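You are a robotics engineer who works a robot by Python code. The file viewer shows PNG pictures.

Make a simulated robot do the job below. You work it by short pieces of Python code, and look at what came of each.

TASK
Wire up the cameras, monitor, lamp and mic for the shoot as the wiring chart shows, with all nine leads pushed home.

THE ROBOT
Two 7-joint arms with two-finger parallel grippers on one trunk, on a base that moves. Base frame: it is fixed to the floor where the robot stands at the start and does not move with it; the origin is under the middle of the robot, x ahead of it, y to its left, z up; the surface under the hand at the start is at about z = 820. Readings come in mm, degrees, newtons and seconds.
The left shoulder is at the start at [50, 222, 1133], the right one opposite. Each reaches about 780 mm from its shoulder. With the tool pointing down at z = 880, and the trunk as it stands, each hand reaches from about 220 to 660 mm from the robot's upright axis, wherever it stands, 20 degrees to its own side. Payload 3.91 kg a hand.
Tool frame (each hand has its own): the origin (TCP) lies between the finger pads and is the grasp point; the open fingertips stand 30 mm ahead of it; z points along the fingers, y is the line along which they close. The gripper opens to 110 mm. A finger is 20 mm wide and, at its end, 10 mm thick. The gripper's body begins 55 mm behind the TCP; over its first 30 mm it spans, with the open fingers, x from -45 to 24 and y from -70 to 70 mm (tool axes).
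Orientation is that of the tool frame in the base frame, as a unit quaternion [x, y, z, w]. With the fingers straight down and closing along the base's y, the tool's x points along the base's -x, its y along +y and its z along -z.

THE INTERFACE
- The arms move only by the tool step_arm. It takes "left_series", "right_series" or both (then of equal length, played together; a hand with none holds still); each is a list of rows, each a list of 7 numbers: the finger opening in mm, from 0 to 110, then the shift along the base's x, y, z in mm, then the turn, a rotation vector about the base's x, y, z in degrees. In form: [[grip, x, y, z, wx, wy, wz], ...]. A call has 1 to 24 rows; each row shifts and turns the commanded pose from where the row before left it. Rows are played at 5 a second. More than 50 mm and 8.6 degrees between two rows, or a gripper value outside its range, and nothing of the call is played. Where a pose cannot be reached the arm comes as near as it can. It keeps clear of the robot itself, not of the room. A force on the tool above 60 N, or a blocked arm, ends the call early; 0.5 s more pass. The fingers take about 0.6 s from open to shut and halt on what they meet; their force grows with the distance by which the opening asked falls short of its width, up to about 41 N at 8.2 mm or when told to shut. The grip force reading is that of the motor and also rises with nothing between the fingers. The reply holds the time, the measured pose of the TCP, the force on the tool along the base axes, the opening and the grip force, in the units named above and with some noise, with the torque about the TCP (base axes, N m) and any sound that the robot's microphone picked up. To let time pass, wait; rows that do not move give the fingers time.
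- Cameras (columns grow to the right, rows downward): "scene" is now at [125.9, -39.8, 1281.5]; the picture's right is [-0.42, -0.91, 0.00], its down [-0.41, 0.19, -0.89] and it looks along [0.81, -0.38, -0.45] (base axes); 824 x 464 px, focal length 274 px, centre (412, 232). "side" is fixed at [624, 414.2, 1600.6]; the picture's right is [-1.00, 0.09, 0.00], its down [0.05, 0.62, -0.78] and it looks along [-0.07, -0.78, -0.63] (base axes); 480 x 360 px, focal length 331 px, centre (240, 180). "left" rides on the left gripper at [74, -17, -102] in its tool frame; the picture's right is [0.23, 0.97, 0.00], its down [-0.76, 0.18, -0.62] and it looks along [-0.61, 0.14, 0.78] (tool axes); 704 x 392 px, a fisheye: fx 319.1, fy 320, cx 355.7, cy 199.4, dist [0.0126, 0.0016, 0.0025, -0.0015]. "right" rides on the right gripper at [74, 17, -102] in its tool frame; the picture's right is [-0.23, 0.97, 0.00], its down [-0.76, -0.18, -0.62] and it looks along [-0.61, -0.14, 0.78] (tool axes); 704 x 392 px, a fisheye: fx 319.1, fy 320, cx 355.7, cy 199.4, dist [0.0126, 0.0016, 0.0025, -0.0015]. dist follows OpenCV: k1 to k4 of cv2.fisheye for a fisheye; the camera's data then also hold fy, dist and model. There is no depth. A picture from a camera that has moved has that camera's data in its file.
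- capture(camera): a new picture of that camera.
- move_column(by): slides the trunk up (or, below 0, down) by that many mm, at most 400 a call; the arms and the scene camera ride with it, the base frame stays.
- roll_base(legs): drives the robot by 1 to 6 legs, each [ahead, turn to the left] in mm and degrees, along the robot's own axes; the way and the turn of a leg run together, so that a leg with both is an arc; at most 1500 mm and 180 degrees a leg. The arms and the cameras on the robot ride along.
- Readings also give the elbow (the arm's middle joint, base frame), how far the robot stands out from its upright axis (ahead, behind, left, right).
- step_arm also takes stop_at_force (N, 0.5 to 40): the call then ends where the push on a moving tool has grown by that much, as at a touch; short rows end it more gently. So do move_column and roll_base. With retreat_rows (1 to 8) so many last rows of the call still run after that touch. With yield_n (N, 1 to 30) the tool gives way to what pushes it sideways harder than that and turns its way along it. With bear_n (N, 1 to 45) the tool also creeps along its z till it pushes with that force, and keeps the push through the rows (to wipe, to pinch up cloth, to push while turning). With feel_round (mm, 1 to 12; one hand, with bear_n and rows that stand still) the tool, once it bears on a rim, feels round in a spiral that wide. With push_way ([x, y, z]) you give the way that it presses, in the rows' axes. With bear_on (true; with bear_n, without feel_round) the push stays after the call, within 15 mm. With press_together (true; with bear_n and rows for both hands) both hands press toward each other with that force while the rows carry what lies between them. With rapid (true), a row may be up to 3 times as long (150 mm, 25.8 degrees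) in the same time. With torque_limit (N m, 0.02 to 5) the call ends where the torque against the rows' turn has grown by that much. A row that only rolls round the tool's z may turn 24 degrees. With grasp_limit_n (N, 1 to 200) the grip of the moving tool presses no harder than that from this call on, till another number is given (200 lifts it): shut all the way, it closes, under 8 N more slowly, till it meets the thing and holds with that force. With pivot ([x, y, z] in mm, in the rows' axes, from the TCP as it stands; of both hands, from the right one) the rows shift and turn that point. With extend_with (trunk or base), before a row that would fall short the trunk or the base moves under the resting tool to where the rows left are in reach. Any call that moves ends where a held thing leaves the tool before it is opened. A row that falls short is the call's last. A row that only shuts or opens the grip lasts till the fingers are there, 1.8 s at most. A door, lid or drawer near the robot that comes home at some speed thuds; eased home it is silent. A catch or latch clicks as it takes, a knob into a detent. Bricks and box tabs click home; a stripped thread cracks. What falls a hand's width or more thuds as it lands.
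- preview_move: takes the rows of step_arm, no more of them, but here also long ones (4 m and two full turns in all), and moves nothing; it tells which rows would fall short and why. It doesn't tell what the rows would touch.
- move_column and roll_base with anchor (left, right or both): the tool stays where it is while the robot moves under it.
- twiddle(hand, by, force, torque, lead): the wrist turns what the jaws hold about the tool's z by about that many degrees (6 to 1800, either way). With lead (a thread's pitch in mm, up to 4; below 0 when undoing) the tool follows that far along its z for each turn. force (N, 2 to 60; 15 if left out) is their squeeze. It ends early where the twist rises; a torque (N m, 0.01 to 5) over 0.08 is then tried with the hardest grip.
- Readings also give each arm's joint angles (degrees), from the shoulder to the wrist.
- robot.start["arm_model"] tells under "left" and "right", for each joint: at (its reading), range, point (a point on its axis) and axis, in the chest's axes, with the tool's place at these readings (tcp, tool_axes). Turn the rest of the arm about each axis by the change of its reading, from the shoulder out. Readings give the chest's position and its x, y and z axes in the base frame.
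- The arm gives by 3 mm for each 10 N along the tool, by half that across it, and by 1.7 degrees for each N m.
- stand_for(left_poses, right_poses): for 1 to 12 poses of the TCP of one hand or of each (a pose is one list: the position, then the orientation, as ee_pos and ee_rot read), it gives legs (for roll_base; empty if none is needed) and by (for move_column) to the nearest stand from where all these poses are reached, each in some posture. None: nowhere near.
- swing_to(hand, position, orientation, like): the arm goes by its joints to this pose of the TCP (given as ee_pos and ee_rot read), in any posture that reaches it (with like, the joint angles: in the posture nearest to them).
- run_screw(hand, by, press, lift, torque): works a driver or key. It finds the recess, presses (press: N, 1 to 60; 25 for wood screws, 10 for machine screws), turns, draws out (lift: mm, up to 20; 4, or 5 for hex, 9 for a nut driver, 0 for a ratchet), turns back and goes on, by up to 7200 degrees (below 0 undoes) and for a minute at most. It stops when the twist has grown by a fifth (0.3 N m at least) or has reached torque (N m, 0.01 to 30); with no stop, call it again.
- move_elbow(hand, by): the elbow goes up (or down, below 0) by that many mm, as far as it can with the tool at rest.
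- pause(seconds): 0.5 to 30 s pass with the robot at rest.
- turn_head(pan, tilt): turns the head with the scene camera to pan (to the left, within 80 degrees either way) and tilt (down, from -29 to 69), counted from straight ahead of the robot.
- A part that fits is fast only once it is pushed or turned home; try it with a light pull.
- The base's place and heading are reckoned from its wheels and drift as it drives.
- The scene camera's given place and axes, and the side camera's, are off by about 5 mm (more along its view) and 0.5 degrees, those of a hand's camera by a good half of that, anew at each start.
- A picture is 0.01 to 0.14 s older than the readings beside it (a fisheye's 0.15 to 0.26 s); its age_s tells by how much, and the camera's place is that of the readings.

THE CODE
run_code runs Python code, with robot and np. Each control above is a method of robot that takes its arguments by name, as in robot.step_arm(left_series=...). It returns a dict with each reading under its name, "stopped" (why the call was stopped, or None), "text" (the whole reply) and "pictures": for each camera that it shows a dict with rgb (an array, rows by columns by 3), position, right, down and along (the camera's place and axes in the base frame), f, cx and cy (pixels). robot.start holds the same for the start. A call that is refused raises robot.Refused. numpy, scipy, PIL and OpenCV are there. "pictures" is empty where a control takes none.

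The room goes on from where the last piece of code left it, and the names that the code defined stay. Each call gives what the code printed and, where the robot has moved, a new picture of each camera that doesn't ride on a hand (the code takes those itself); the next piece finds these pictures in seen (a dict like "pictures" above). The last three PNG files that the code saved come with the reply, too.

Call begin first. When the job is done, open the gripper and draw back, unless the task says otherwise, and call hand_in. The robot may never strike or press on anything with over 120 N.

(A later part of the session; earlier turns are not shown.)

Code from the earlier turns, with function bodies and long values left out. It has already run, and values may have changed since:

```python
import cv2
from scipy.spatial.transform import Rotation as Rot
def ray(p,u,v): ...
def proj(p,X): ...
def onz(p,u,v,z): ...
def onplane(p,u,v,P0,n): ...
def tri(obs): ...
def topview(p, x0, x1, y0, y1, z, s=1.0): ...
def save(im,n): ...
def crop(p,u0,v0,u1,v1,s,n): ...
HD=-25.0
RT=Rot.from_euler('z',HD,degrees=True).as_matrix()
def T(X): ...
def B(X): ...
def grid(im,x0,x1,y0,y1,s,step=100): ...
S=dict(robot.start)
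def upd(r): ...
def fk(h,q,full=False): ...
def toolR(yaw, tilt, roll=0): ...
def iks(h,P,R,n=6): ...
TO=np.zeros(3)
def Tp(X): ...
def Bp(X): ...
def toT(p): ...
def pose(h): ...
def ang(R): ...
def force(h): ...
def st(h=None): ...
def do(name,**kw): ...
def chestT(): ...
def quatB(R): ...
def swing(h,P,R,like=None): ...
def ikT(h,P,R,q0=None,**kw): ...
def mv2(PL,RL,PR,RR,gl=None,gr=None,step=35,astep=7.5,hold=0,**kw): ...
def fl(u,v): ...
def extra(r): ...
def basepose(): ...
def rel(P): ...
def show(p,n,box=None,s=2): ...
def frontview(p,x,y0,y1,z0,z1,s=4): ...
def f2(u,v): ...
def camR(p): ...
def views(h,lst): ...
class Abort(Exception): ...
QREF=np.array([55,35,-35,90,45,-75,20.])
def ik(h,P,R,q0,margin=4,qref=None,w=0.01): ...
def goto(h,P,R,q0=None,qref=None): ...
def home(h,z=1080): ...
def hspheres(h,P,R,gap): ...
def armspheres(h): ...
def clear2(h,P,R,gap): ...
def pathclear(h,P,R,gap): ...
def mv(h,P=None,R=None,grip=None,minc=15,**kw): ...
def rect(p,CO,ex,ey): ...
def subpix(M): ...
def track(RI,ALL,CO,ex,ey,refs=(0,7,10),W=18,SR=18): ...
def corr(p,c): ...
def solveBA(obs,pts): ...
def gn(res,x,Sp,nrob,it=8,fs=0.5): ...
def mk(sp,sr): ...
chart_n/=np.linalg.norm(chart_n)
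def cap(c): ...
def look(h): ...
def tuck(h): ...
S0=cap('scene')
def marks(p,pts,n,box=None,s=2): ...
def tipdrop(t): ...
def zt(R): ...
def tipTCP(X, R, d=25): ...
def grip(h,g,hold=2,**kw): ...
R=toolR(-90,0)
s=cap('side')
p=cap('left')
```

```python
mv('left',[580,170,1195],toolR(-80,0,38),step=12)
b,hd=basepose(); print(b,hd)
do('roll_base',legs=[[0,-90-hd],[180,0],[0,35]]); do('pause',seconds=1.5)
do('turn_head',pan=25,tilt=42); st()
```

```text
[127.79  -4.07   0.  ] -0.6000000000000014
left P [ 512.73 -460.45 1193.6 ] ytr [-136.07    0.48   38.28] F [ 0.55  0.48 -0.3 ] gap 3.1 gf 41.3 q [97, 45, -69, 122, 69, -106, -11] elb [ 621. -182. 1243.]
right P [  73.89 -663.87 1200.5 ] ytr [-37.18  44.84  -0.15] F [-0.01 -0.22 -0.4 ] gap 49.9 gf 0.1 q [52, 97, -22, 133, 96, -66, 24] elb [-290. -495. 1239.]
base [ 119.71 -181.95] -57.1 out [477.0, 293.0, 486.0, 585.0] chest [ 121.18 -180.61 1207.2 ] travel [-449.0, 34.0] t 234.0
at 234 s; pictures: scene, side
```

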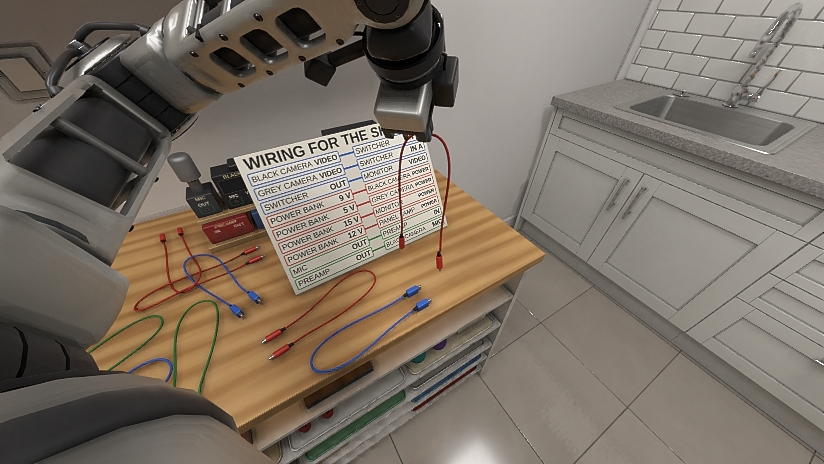

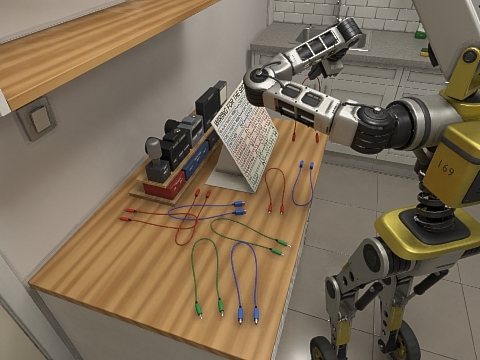

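```python
def regtop(pref,pnew,pts,W=30,SR=25,z=824):
    a=topview(pref,400,1200,-900,400,z,1); b=topview(pnew,400,1200,-900,400,z,1); out=[]
    for X,Y in pts:
        v=int(1200-X);u=int(400-Y)
        m,uu,vv=subpix(cv2.matchTemplate(b[v-W-SR:v+W+SR+1,u-W-SR:u+W+SR+1],a[v-W:v+W+1,u-W:u+W+1],cv2.TM_CCOEFF_NORMED))
        out.append([X,Y,-(vv-SR),-(uu-SR),m])
    return np.array(out)
S1=cap('scene')
print(regtop(S0,S1,[(560,-160),(610,-370),(510,-440),(480,-230),(720,-35),(680,-125),(820,-160),(800,60),(1010,25)]))
```

```text
[[ 560.   -160.     -6.61   -5.13    0.88]
 [ 610.   -370.     -9.42   -9.78    0.92]
 [ 510.   -440.    -11.25   -1.11    0.88]
 [ 480.   -230.     -8.67   -5.85    0.91]
 [ 720.    -35.     -4.44  -11.27    0.94]
 [ 680.   -125.     -5.79   -5.46    0.74]
 [ 820.   -160.     -6.87  -10.08    0.88]
 [ 800.     60.     -3.66  -11.89    0.92]
 [1010.     25.     -3.45  -15.29    0.91]]
at 238 s; pictures: none, as the robot has not moved
```

```python
def reframe(app,ref,verbose=True):
    # app: apparent xy (current frame), ref: true xy ; update frame
    global RT,TO,HD
    app=np.array(app,float)[:,:2];ref=np.array(ref,float)[:,:2]; ca=app.mean(0);cr=ref.mean(0); H=(ref-cr).T@(app-ca)
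    th=np.arctan2(H[0,1]-H[1,0],H[0,0]+H[1,1]); Rz=Rot.from_euler('z',th).as_matrix()  # app = Rz ref + t
    t=np.r_[ca,0]-Rz@np.r_[cr,0]
    if verbose: print('reframe',np.degrees(th).round(2),(ca-cr).round(2),'res',np.abs(ref@Rz[:2,:2].T+t[:2]-app).max().round(2))
    TO=TO+RT@t; RT=RT@Rz; HD=HD+np.degrees(th)
g=regtop(S0,S1,[(560,-160),(610,-370),(480,-230),(720,-35),(820,-160),(800,60),(1010,25)]); reframe(g[:,:2]+g[:,2:4],g[:,:2])
st('left')
# lay down: plugs land near y=-660, loop ends near y=-430
R=toolR(-178,0,30)
for P,Rr_ in(([595,-640,1190],toolR(-170,0,45)),([595,-560,1050],toolR(-175,0,40)),([595,-430,860],toolR(-178,0,25))):
    print(ikT('left',P,Rr_))
```

```text
reframe -0.96 [-6.16 -9.9 ] res 2.17
left P [ 524.4  -453.79 1193.6 ] ytr [-135.1     0.48   38.28] F [ 0.54  0.49 -0.3 ] gap 3.1 gf 41.3 q [97, 45, -69, 122, 69, -106, -11] elb [ 628. -174. 1243.]
(array([ 77.08,  22.23, -42.07,  76.37,  52.15, -83.08, -77.23]), np.float64(0.0019952674263213955))
(array([ 54.1 ,  36.89, -40.02,  96.71,  54.5 , -77.17, -79.49]), np.float64(0.008666751770674814))
(array([ 25.12,  48.67, -37.45, 102.74,  52.18, -68.3 , -87.93]), np.float64(0.0015501288509756153))
at 238 s; pictures: none, as the robot has not moved
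```

```python
mv('left',[585,-660,1185],toolR(-175,0,45),step=14,astep=4); do('pause',seconds=2); 
mv('left',[585,-660,1135],toolR(-178,0,45),step=10,fix=False)
mv('left',[585,-570,1060],toolR(-178,0,40),step=12,fix=False)
mv('left',[585,-480,950],toolR(-178,0,32),step=12,fix=False)
mv('left',[585,-440,862],toolR(-178,0,25),step=12); st('left')
```

```text
left P [ 585.55 -439.81  862.1 ] ytr [-177.97    0.28   24.86] F [-0.54 -0.49  0.6 ] gap 2.8 gf 41.3 q [58, 58, -82, 103, 62, -51, -72] elb [ 626.  -87. 1118.]
at 257 s; pictures: scene, side
```

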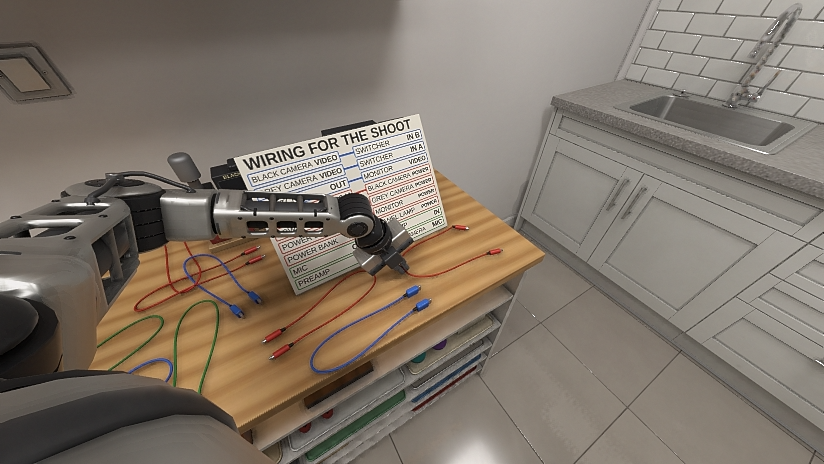

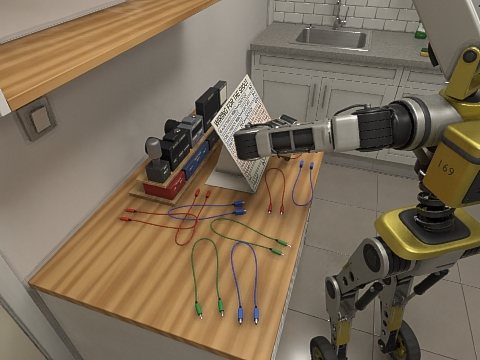

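```python
mv('left',[585,-440,857],step=4,fix=False); grip('left',20); mv('left',[575,-420,960],fix=False)
mv('left',[540,-300,1120],toolR(-100,35,10)); st('left')
b,hd=basepose()
do('roll_base',legs=[[0,-15-hd]]); do('turn_head',pan=5,tilt=42); do('move_column',by=-60); st()
# candidate chart grasps
e1=np.array([23,-416.6,0]);e1/=np.linalg.norm(e1); nn=chart_n.copy(); e2=np.cross(nn,e1); print(e1,e2,nn)
def chartR(beta,flip=1):
    z=e1*np.cos(np.radians(beta))-e2*np.sin(np.radians(beta)); y=nn*flip; x=np.cross(y,z); return np.array([x,y,z]).T
for beta in(0,20,35):
  for flip in(1,-1):
    R=chartR(beta,flip); P=np.array([643.4,-219,824])+e2*170+e1*12
    Rz=Rot.from_euler('z',87,degrees=True).as_matrix()
    print(beta,flip,'camdir',R[:,0],P,ikT('left',P,R,QREF),ikT('left',[725,275,980],Rz@R,QREF))
```

```text
left P [ 538.8  -301.08 1119.9 ] ytr [-100.06   35.14    9.8 ] F [-0.17  0.58 -0.2 ] gap 20.0 gf 0.1 q [78, 100, -60, 144, 96, -64, 0] elb [ 571.   93. 1224.]
left P [ 515.12    3.61 1061.2 ] ytr [-58.25  35.08   9.93] F [0.27 0.35 0.2 ] gap 20.0 gf 0.0 q [79, 100, -61, 143, 96, -64, 0] elb [ 274.  313. 1162.]
right P [ 419.19 -567.09 1139.4 ] ytr [ 5.62 44.91 -0.07] F [-0.05 -0.36 -0.4 ] gap 49.9 gf 0.0 q [54, 96, -24, 133, 96, -67, 24] elb [  41. -695. 1176.]
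base [ 130.59 -179.08] -14.5 out [416.0, 293.0, 584.0, 585.0] chest [ 129.04 -181.61 1147.3 ] travel [-388.0, 95.0] t 268.6
[ 0.06 -1.    0.  ] [0.5  0.03 0.87] [-0.86 -0.05  0.5 ]
0 1 camdir [0.5  0.03 0.87] [ 729.02 -226.29  971.17] (array([ 52.17,  33.28, -53.71,  63.  , -30.52,  52.  , -64.2 ]), np.float64(0.0028529071602696873)) (array([ 29.11,  94.9 , -67.23,  94.04, -65.97, -40.28,  13.09]), np.float64(0.003769751970145108))
0 -1 camdir [-0.5  -0.03 -0.87] [ 729.02 -226.29  971.17] (array([ 44.79,  26.67, -34.59,  62.97, 129.22, -58.21, -55.45]), np.float64(0.0006935076518445077)) (array([ -0.79,  28.48,  41.22,  94.04,  70.16, -29.81, -12.79]), np.float64(0.002296328804727885))
20 1 camdir [ 0.49 -0.32  0.81] [ 729.02 -226.29  971.17] (array([ 54.74,  23.67, -34.72,  55.41, 111.03, -74.7 , 135.5 ]), np.float64(0.015180276112433059)) (array([  41.37,   99.22,  -70.81,   91.07,   76.67,   12.51, -129.6 ]), np.float64(0.004934876856809566))
20 -1 camdir [-0.49  0.32 -0.81] [ 729.02 -226.29  971.17] (array([ 55.42,  24.5 , -37.02,  55.38, 113.16, -73.71, -44.94]), np.float64(0.0008002267147873979)) (array([  7.34,  33.37,  45.34,  91.07,  62.74, -59.4 ,  -6.88]), np.float64(0.002423939367499502))
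35 1 camdir [ 0.44 -0.55  0.71] [ 729.02 -226.29  971.17] (array([ 64.42,  19.87, -39.59,  45.39, 103.25, -86.26, 136.84]), np.float64(0.0014399001346198355)) (array([ 39.61,  98.11, -61.4 ,  83.99, -23.15,  19.35, -30.8 ]), np.float64(0.0031262226476394947))
35 -1 camdir [-0.44  0.55 -0.71] [ 729.02 -226.29  971.17] (array([ 64.32,  19.74, -39.19,  45.35, 102.88, -86.42, -43.15]), np.float64(0.0017191053662197885)) (array([ 14.54,  39.98,  42.84,  83.99,  61.4 , -76.7 ,  -5.58]), np.float64(0.0026320341121922894))
at 269 s; pictures: scene, side
```

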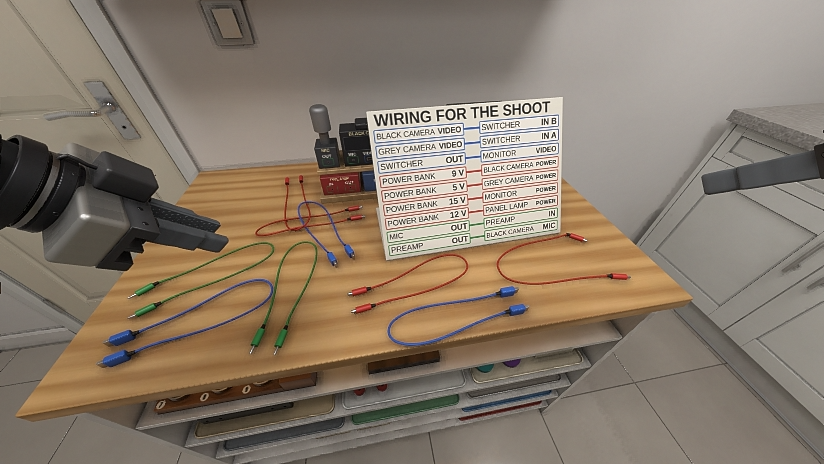

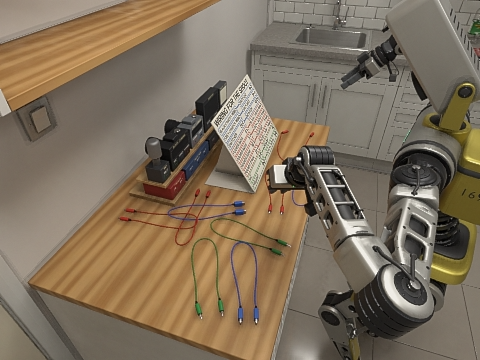

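```python
S1=cap('scene'); g=regtop(S0,S1,[(560,-160),(610,-370),(480,-230),(720,-35),(820,-160),(800,60),(1010,25)]); print(g); reframe(g[:,:2]+g[:,2:4],g[:,:2])
RC=chartR(20,-1); PE=np.array([643.4,-219,824])+e2*170-nn*2; PC=PE+e1*12
goto('left',PC-RC[:,2]*110+[0,0,20],RC,q0=[55,25,-37,55,113,-74,-45]); 
mv('left',PC-RC[:,2]*65,RC,grip=40); st('left')
p=look('left'); marks(p,[PE+nn*2+e2*t for t in(-170,-100,-50,0,50,130)],'a1.png')
```

```text
[[ 560.   -160.      1.15    6.16    0.92]
 [ 610.   -370.      3.36    4.69    0.95]
 [ 480.   -230.      1.25    4.23    0.91]
 [ 720.    -35.     -0.72    5.48    0.94]
 [ 820.   -160.      0.72    9.12    0.89]
 [ 800.     60.     -1.78    7.44    0.93]
 [1010.     25.     -1.31   10.36    0.92]]
reframe 0.67 [0.38 6.78] res 1.36
left P [ 738.34 -165.07  989.5 ] ytr [-86.81  70.   -29.93] F [ 0.8  -0.29 -0.8 ] gap 39.8 gf 0.0 q [55, 30, -31, 56, 114, -81, -45] elb [ 486.  100. 1007.]
at 274 s; pictures: scene, side, a1.png
```

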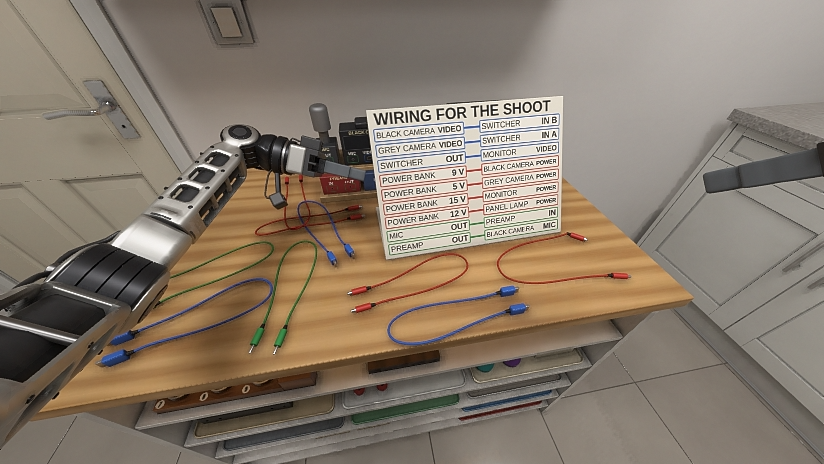

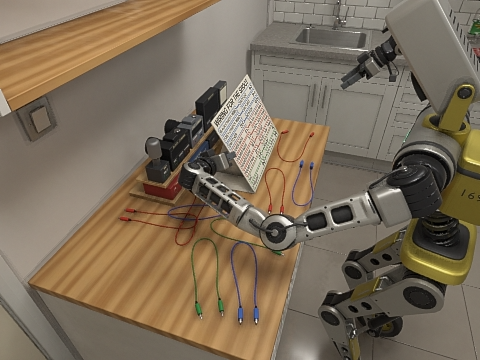

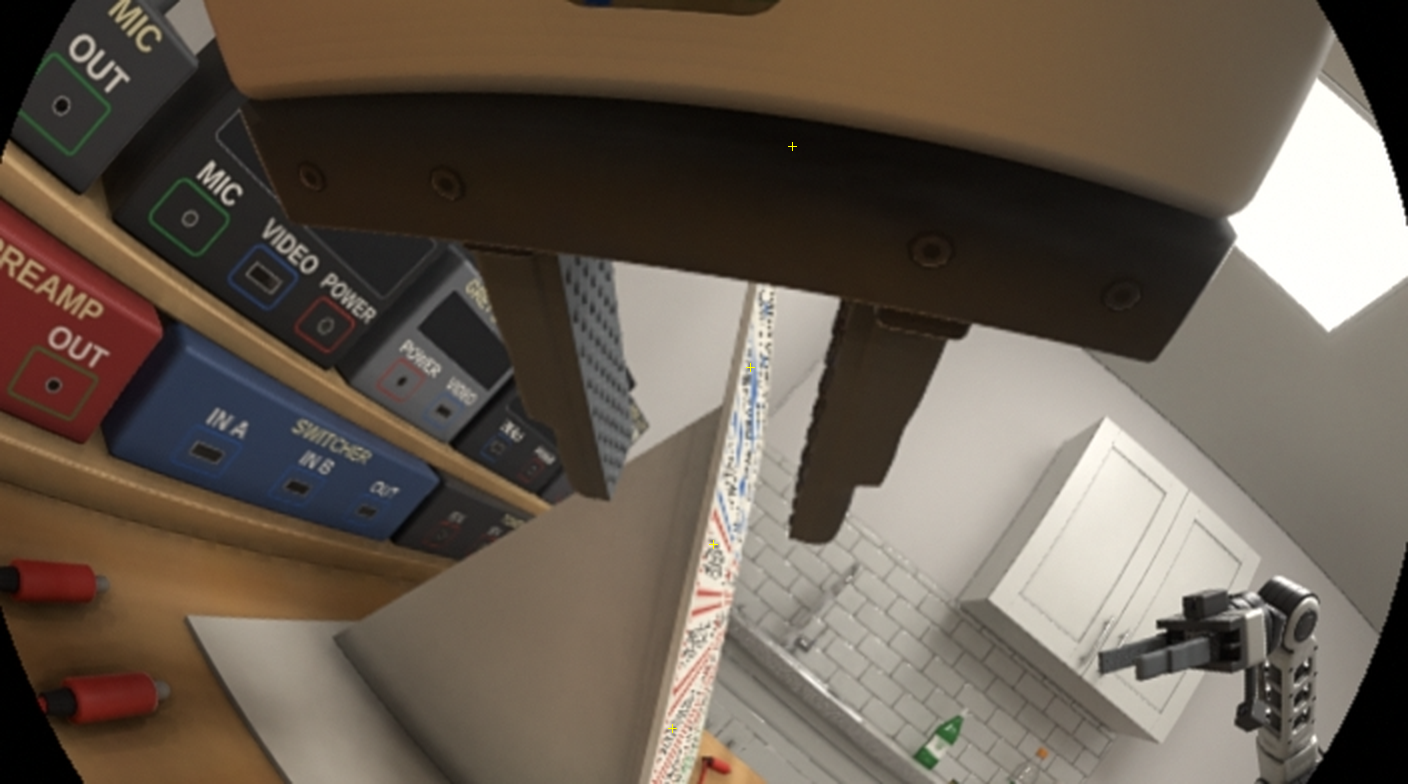

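```python
PC=PC-3*nn
mv('left',PC,RC,step=12); st('left')
grip('left',8); grip('left',0); st('left')
CH_grasp=pose('left')
s1=cap('side')
mv('left',PC+[-10,0,40],RC,step=6,hold=3); st('left'); print(S['left_moment'])
p=cap('left'); show(p,'a1.png')
```

```text
left P [ 734.34 -226.58  968.9 ] ytr [-87.01  69.97 -30.22] F [-0.45 -0.21  0.1 ] gap 39.8 gf 0.0 q [55, 23, -33, 53, 110, -76, -45] elb [ 489.   62. 1002.]
left P [ 733.89 -226.57  969.3 ] ytr [-87.18  70.28 -30.01] F [-0.23 -0.44  3.5 ] gap 2.5 gf 41.3 q [55, 23, -33, 53, 110, -76, -45] elb [490.  61. 998.]
left P [ 722.71 -226.32 1008.3 ] ytr [-86.49  69.68 -30.07] F [-0.41 -0.3  -2.9 ] gap 2.5 gf 41.0 q [55, 26, -32, 62, 109, -75, -37] elb [ 490.   76. 1002.]
[0.53, -0.22, -0.02]
at 283 s; pictures: scene, side, a1.png
```

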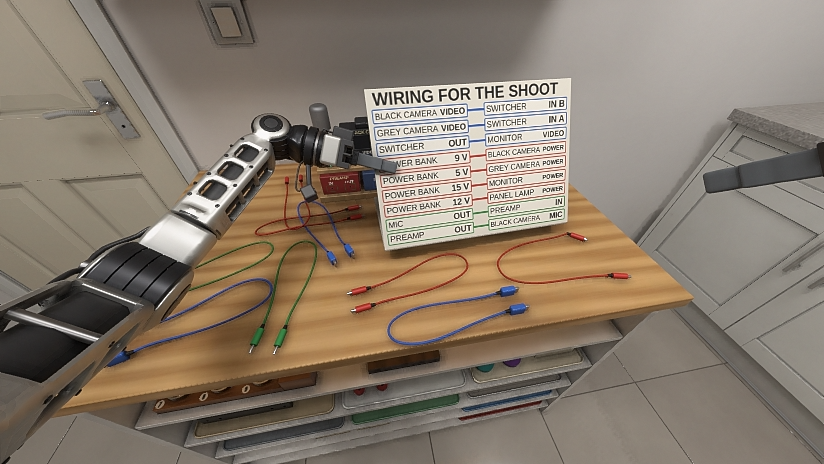

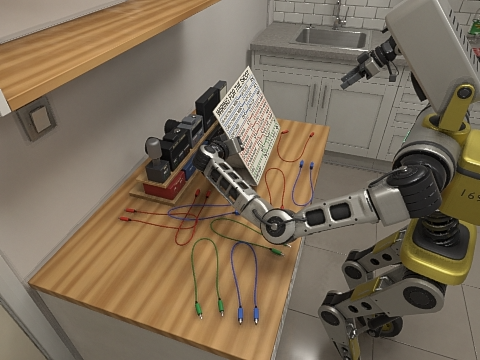

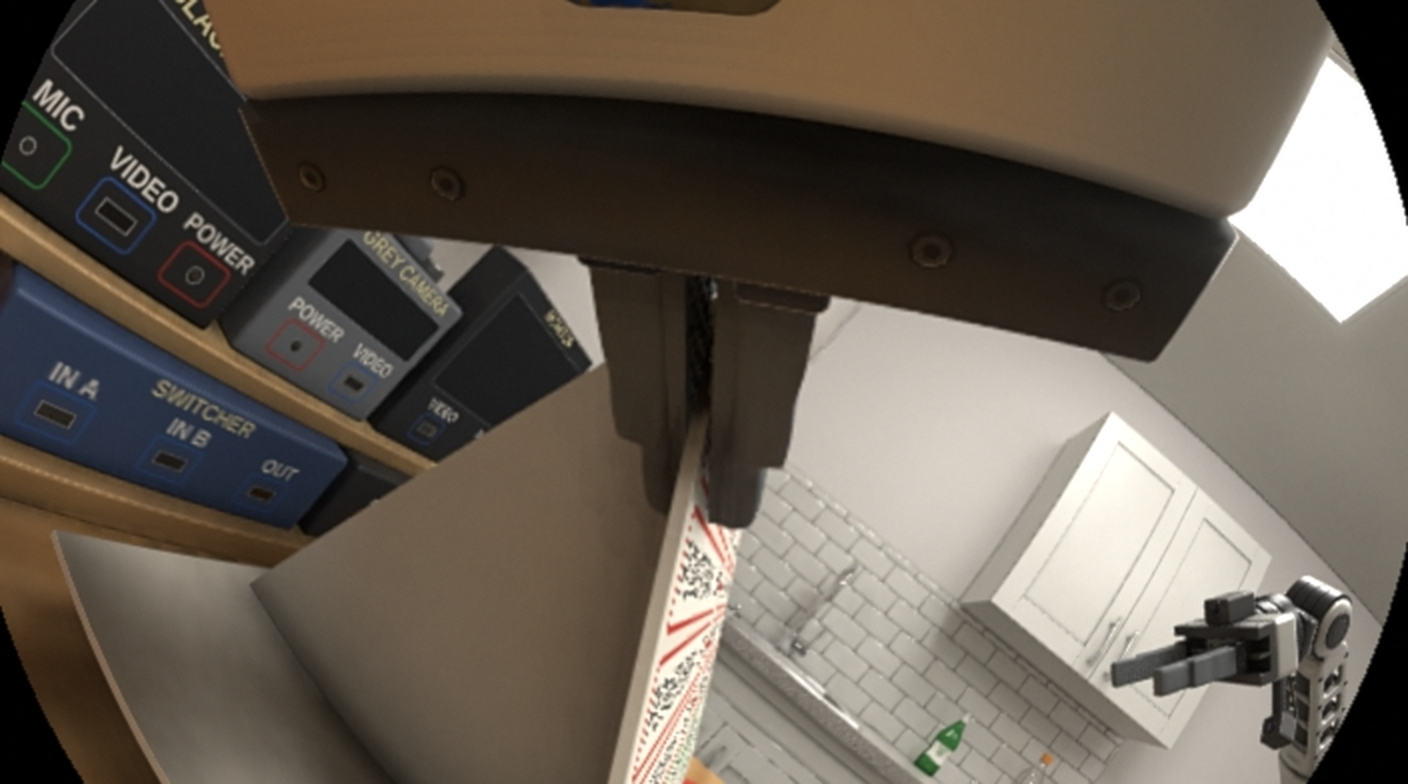

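```python
def Rz(a): return Rot.from_euler('z',a,degrees=True).as_matrix()
mv('left',[690,-215,1045],RC,step=10,fix=False)
mv('left',[610,0,1045],Rz(10)@RC,step=14,astep=3,fix=False); st('left'); print(S['left_moment'])
mv('left',[580,280,1045],Rz(35)@RC,step=14,astep=3,fix=False); st('left'); print(S['left_moment'])
p=cap('left'); show(p,'a1.png')
```

```text
left P [ 610.33    1.39 1045.7 ] ytr [-76.67  69.74 -30.1 ] F [ 0.15  0.62 -2.4 ] gap 2.5 gf 41.4 q [8, 66, 5, 101, 133, -72, -34] elb [ 339.  276. 1028.]
[0.54, -0.15, 0.04]
left P [ 581.71  278.87 1045.2 ] ytr [-52.11  70.28 -29.88] F [-0.85 -0.07 -3.2 ] gap 2.5 gf 41.2 q [-21, 60, 58, 72, 126, -98, -41] elb [ 265.  287. 1020.]
[0.55, 0.08, -0.01]
at 293 s; pictures: scene, side, a1.png
```

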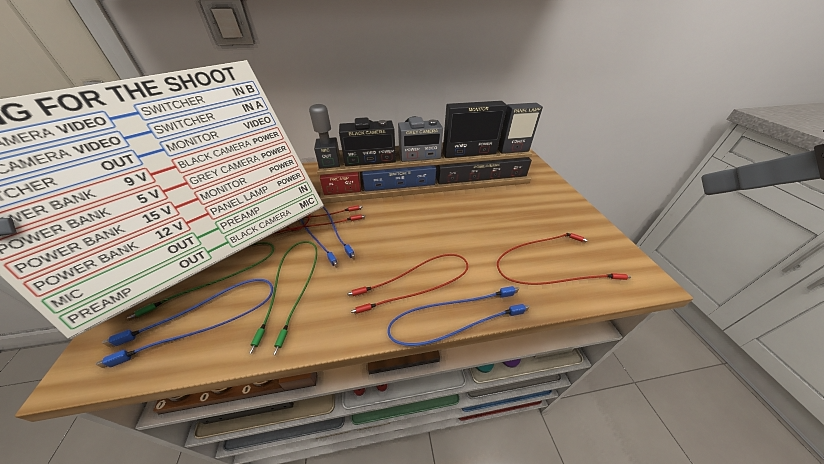

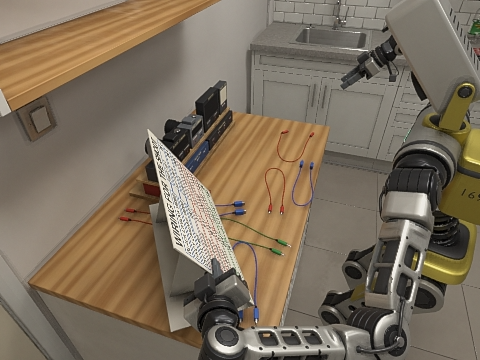

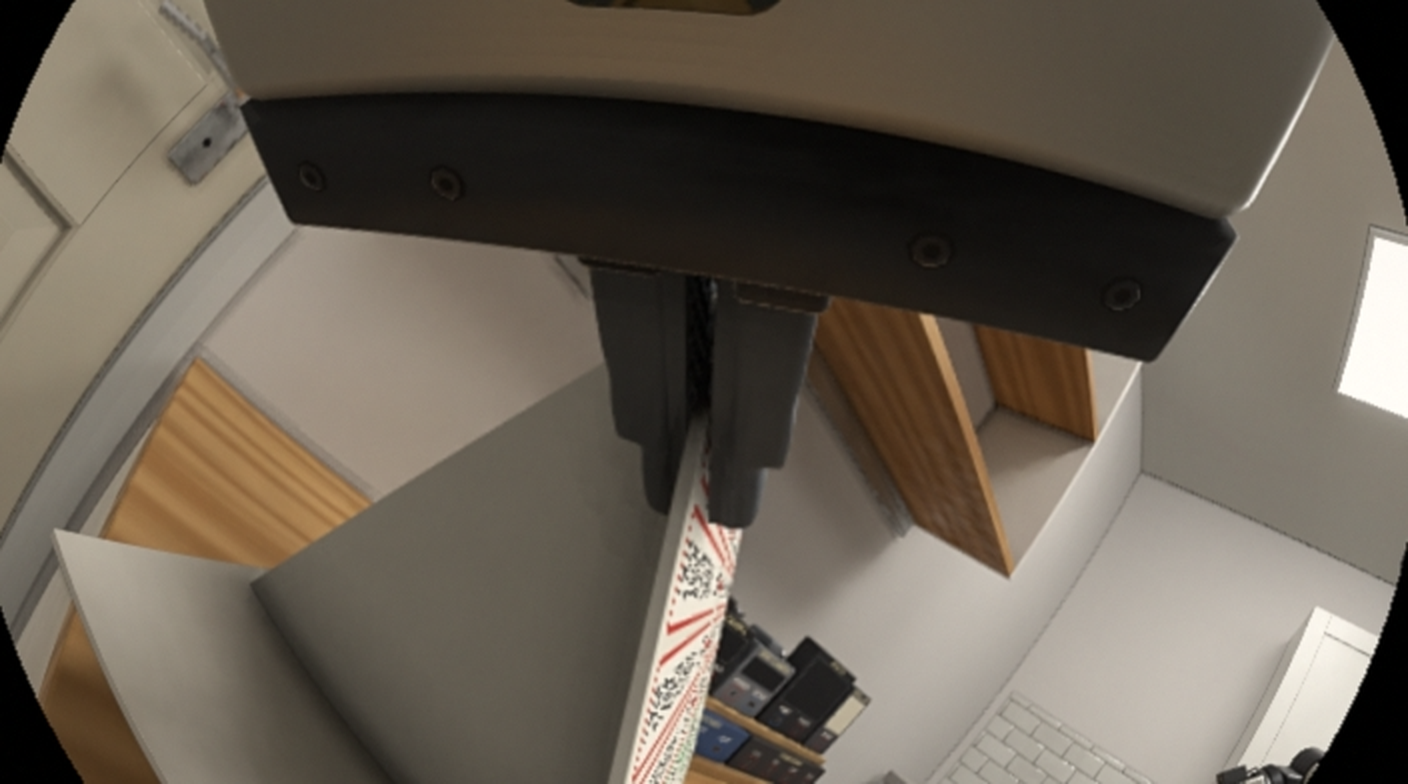

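```python
mv('left',[590,300,1045],Rz(72)@RC,step=14,astep=3,fix=False)
mv('left',[680,316,1000],Rz(72)@RC,step=10,astep=3,fix=False,stop_at_force=6); st('left')
r=mv('left',[680,316,972],Rz(72)@RC,step=3,fix=False,stop_at_force=5,soft=True,hold=3); st('left'); print(S['left_moment'])
p=cap('left'); show(p,'a1.png')
```

```text
left P [681.25 315.86 999.8 ] ytr [-14.03  69.74 -29.87] F [-0.29  0.86 -2.5 ] gap 2.5 gf 41.4 q [-18, 54, 50, 80, 106, -57, -24] elb [259. 273. 989.]
  >> stopped in row 9 (left hand): the force on the tool changed by as much as was asked; the commanded pose now lies on the row's line, as far along as the tool got | stopped in row 9 (left hand): the force on the tool changed by as much as was asked; the commanded pose now lies on the row's line, as far along as the tool got
left P [679.34 316.17 979.6 ] ytr [-14.51  69.75 -31.07] F [-0.44  0.23  0.  ] gap 2.5 gf 40.9 q [-17, 52, 48, 78, 107, -58, -28] elb [264. 267. 983.]
[0.26, 0.66, -0.03]
at 303 s; pictures: scene, side, a1.png
```

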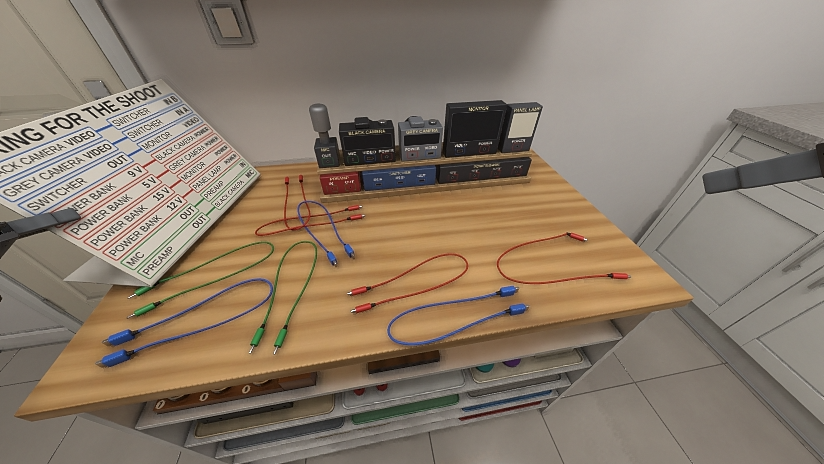

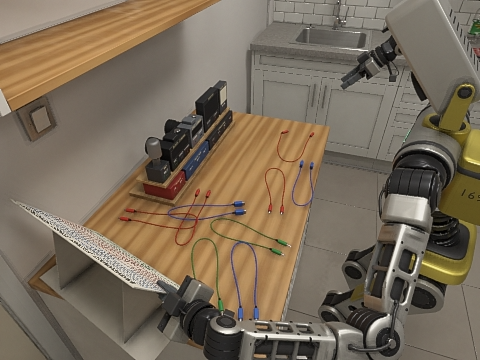

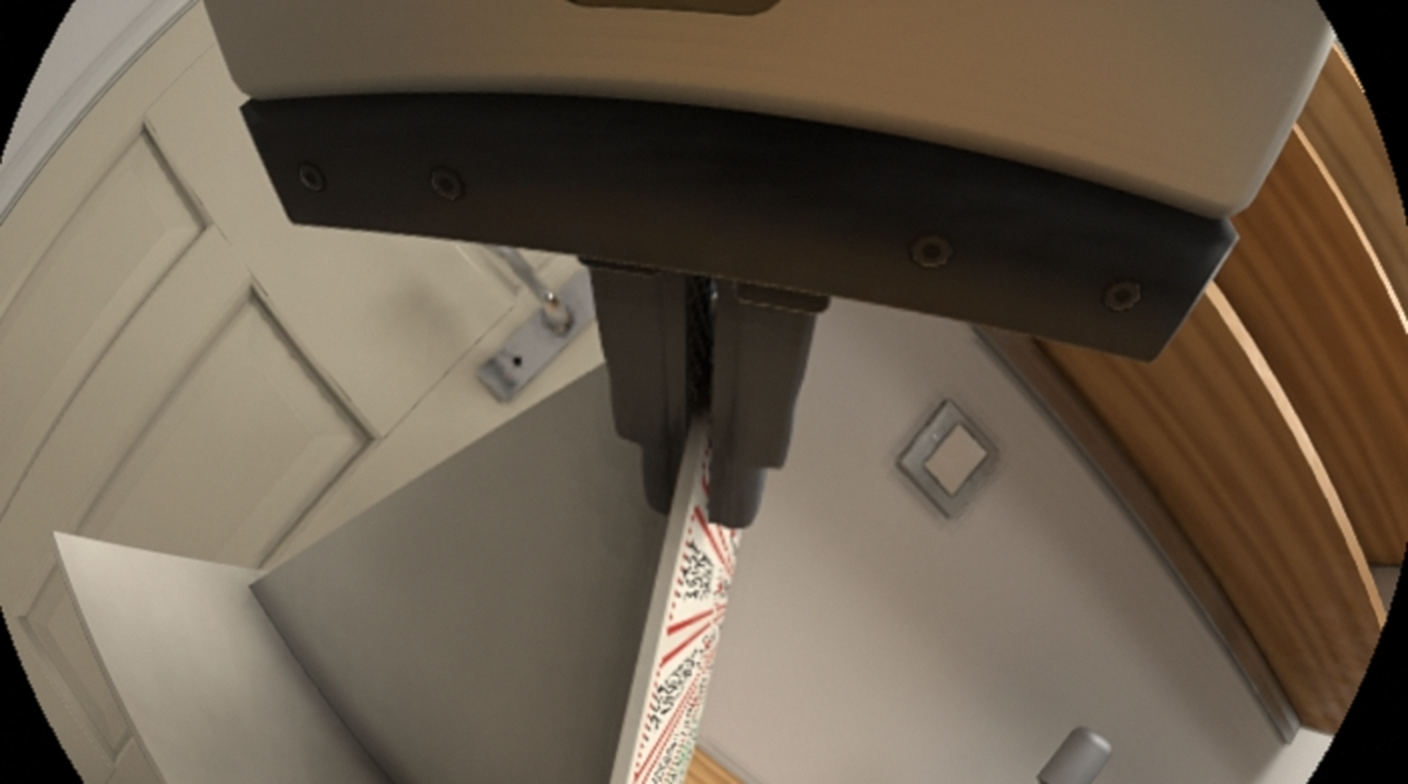

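```python
mv('left',[680,316,1010],Rz(72)@RC,step=6,fix=False); st('left')
do('turn_head',pan=45,tilt=42); s=cap('scene'); show(s,'a1.png',(150,40,600,400),3)
save(grid(topview(s,500,1200,-100,450,824,1.6),500,1200,-100,450,1.6,50),'t1.png')
s2=cap('side'); show(s2,'a2.png',(0,170,280,360),4)
```

```text
left P [ 680.7   315.38 1010.3 ] ytr [-15.27  70.19 -29.31] F [-0.45 -0.21 -2.6 ] gap 2.5 gf 41.2 q [-18, 55, 50, 80, 106, -58, -24] elb [263. 270. 989.]
at 306 s; pictures: scene, side, a1.png, t1.png, a2.png
```

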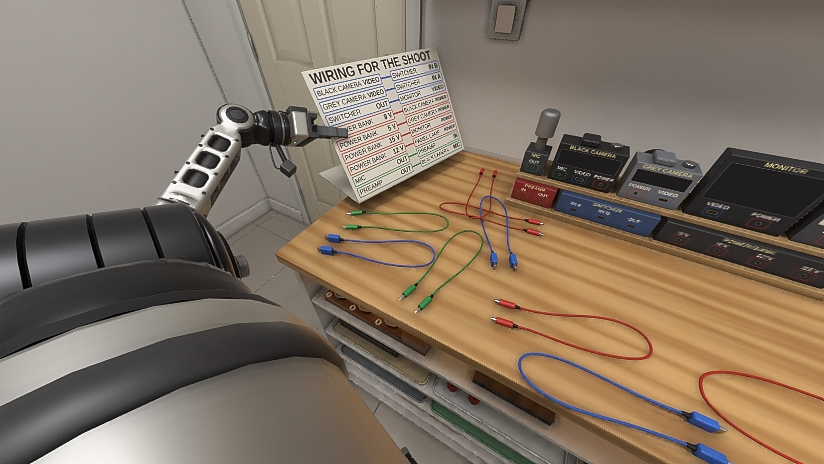

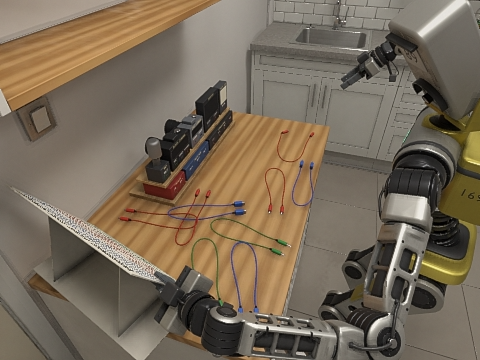

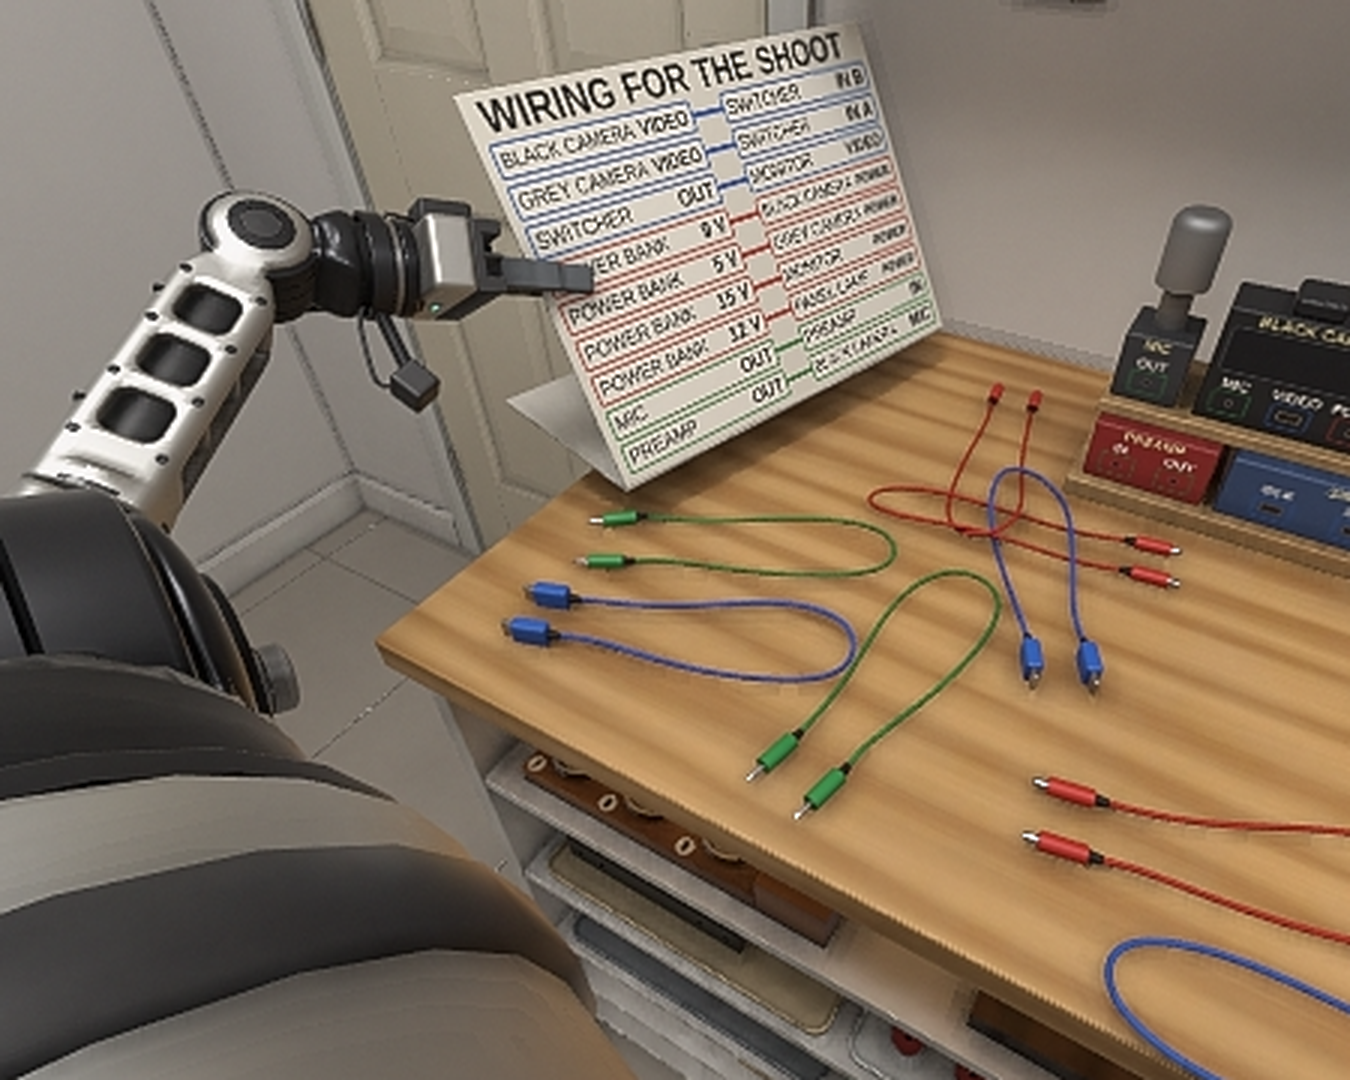

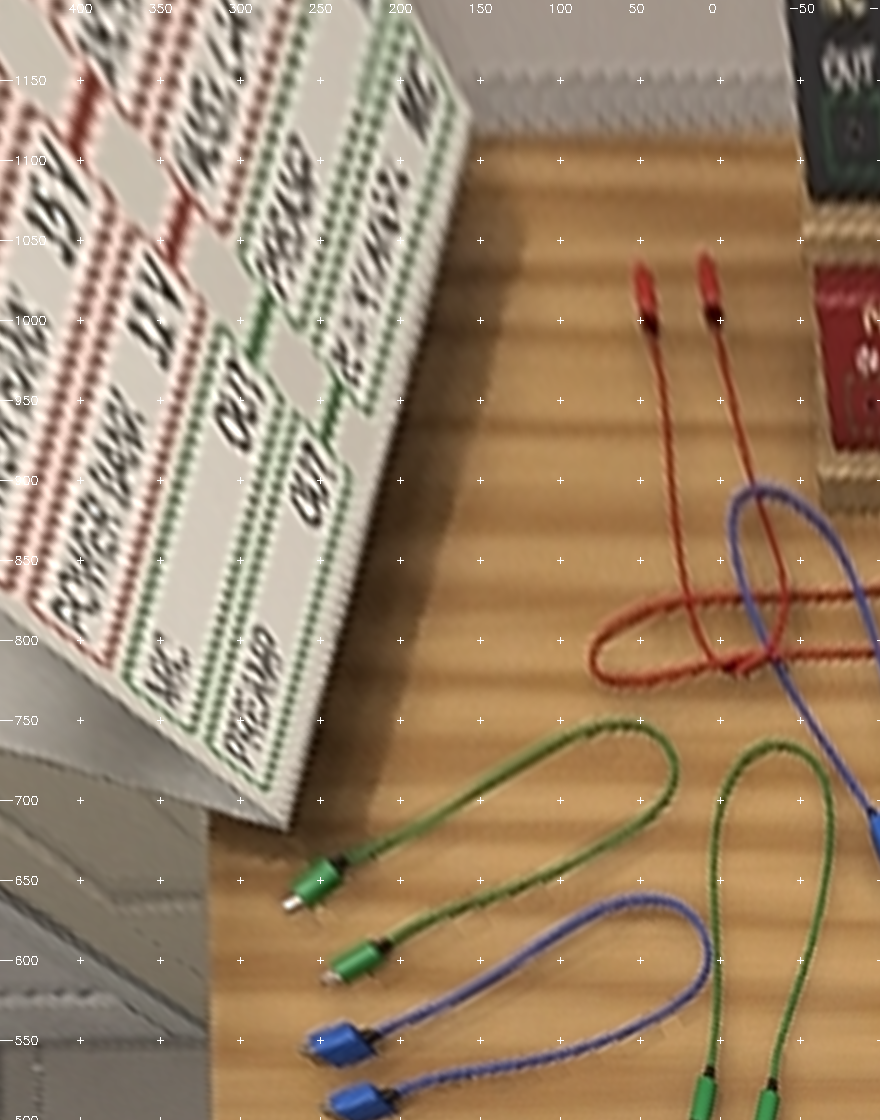

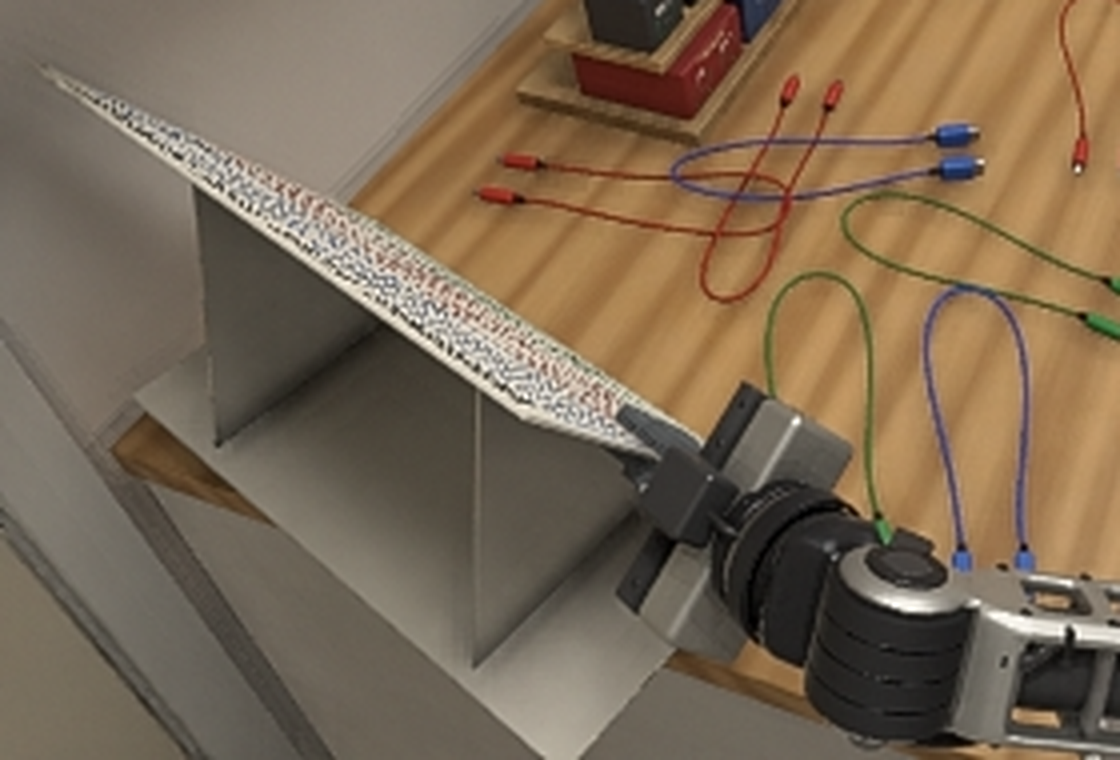

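```python
RP=Rz(80)@RC
mv('left',[680,312,1000],RP,step=8,astep=2,fix=False)
mv('left',[694,310,995],RP,step=4,fix=False,stop_at_force=4)
r=mv('left',[694,310,971],RP,step=3,fix=False,stop_at_force=5,soft=True,hold=3); st('left'); print(T(S['left_moment']))
s=cap('scene'); show(s,'a1.png',(250,40,550,300),4)
```

```text
left P [694.19 308.15 970.8 ] ytr [ -6.87  70.36 -30.08] F [-0.53  0.19 -1.9 ] gap 2.5 gf 40.8 q [-19, 51, 44, 84, 100, -45, -19] elb [255. 263. 973.]
[ 0.06  0.28 -0.02]
at 311 s; pictures: scene, side, a1.png
```

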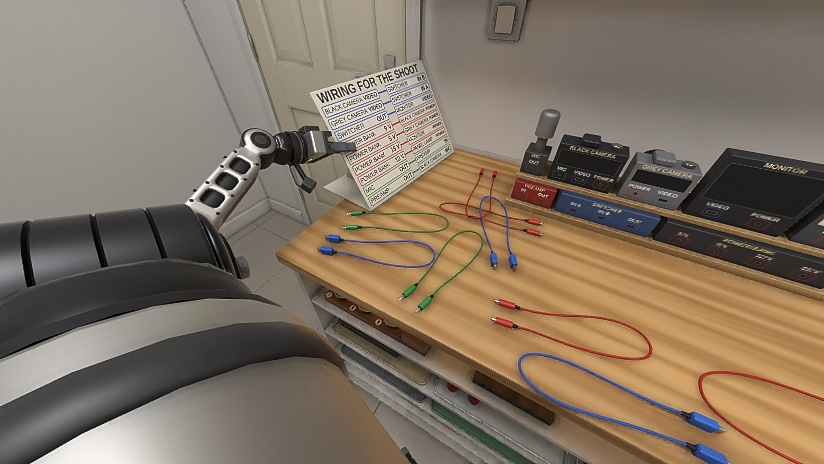

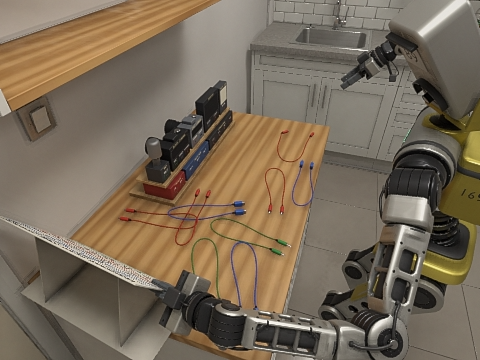

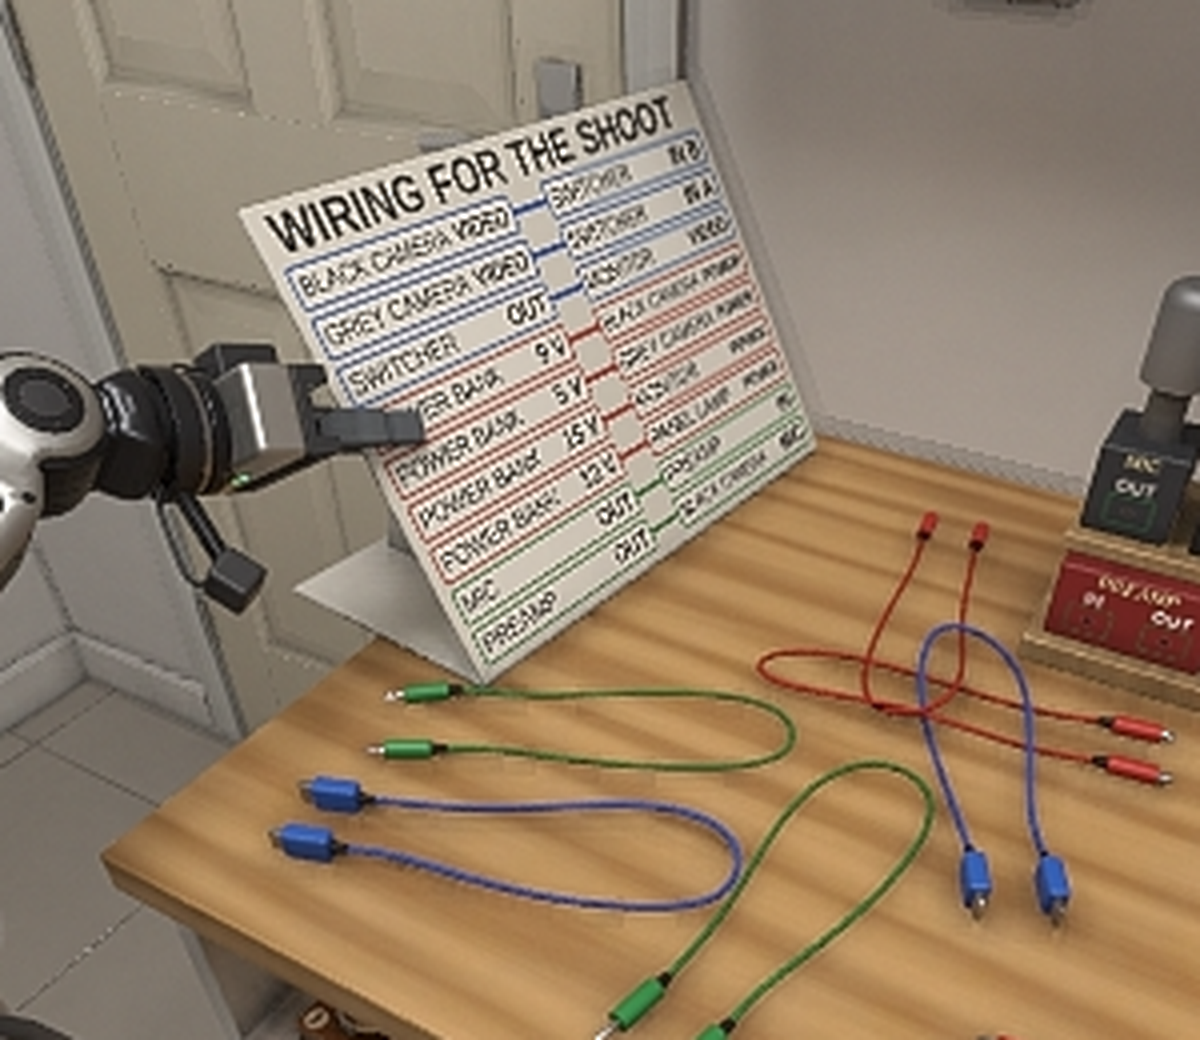

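```python
r=mv('left',[694,308,969],RP,step=2,fix=False,stop_at_force=6,soft=True,hold=2); st('left'); print(T(S['left_moment']))
r=mv('left',[694,266,969],RP,step=4,fix=False,stop_at_force=10,soft=True,hold=3); st('left'); print(T(S['left_moment']))
s=cap('scene'); show(s,'a1.png',(250,40,550,300),4)
```

```text
left P [693.16 307.99 971.3 ] ytr [ -6.7   70.4  -30.02] F [0.83 1.06 1.5 ] gap 2.5 gf 41.1 q [-19, 51, 45, 84, 100, -45, -19] elb [251. 263. 973.]
[ 0.06  0.35 -0.06]
  >> stopped in row 11 (left hand): the force on the tool changed by as much as was asked; the commanded pose now lies on the row's line, as far along as the tool got | stopped in row 11 (left hand): the force on the tool changed by as much as was asked; the commanded pose now lies on the row's line, as far along as the tool got
left P [694.16 272.41 970.7 ] ytr [ -7.45  70.56 -29.98] F [-0.07 -1.03  3.6 ] gap 2.5 gf 41.2 q [-21, 50, 42, 92, 94, -41, -12] elb [246. 259. 971.]
[0.05 0.07 0.01]
at 314 s; pictures: scene, side, a1.png
```

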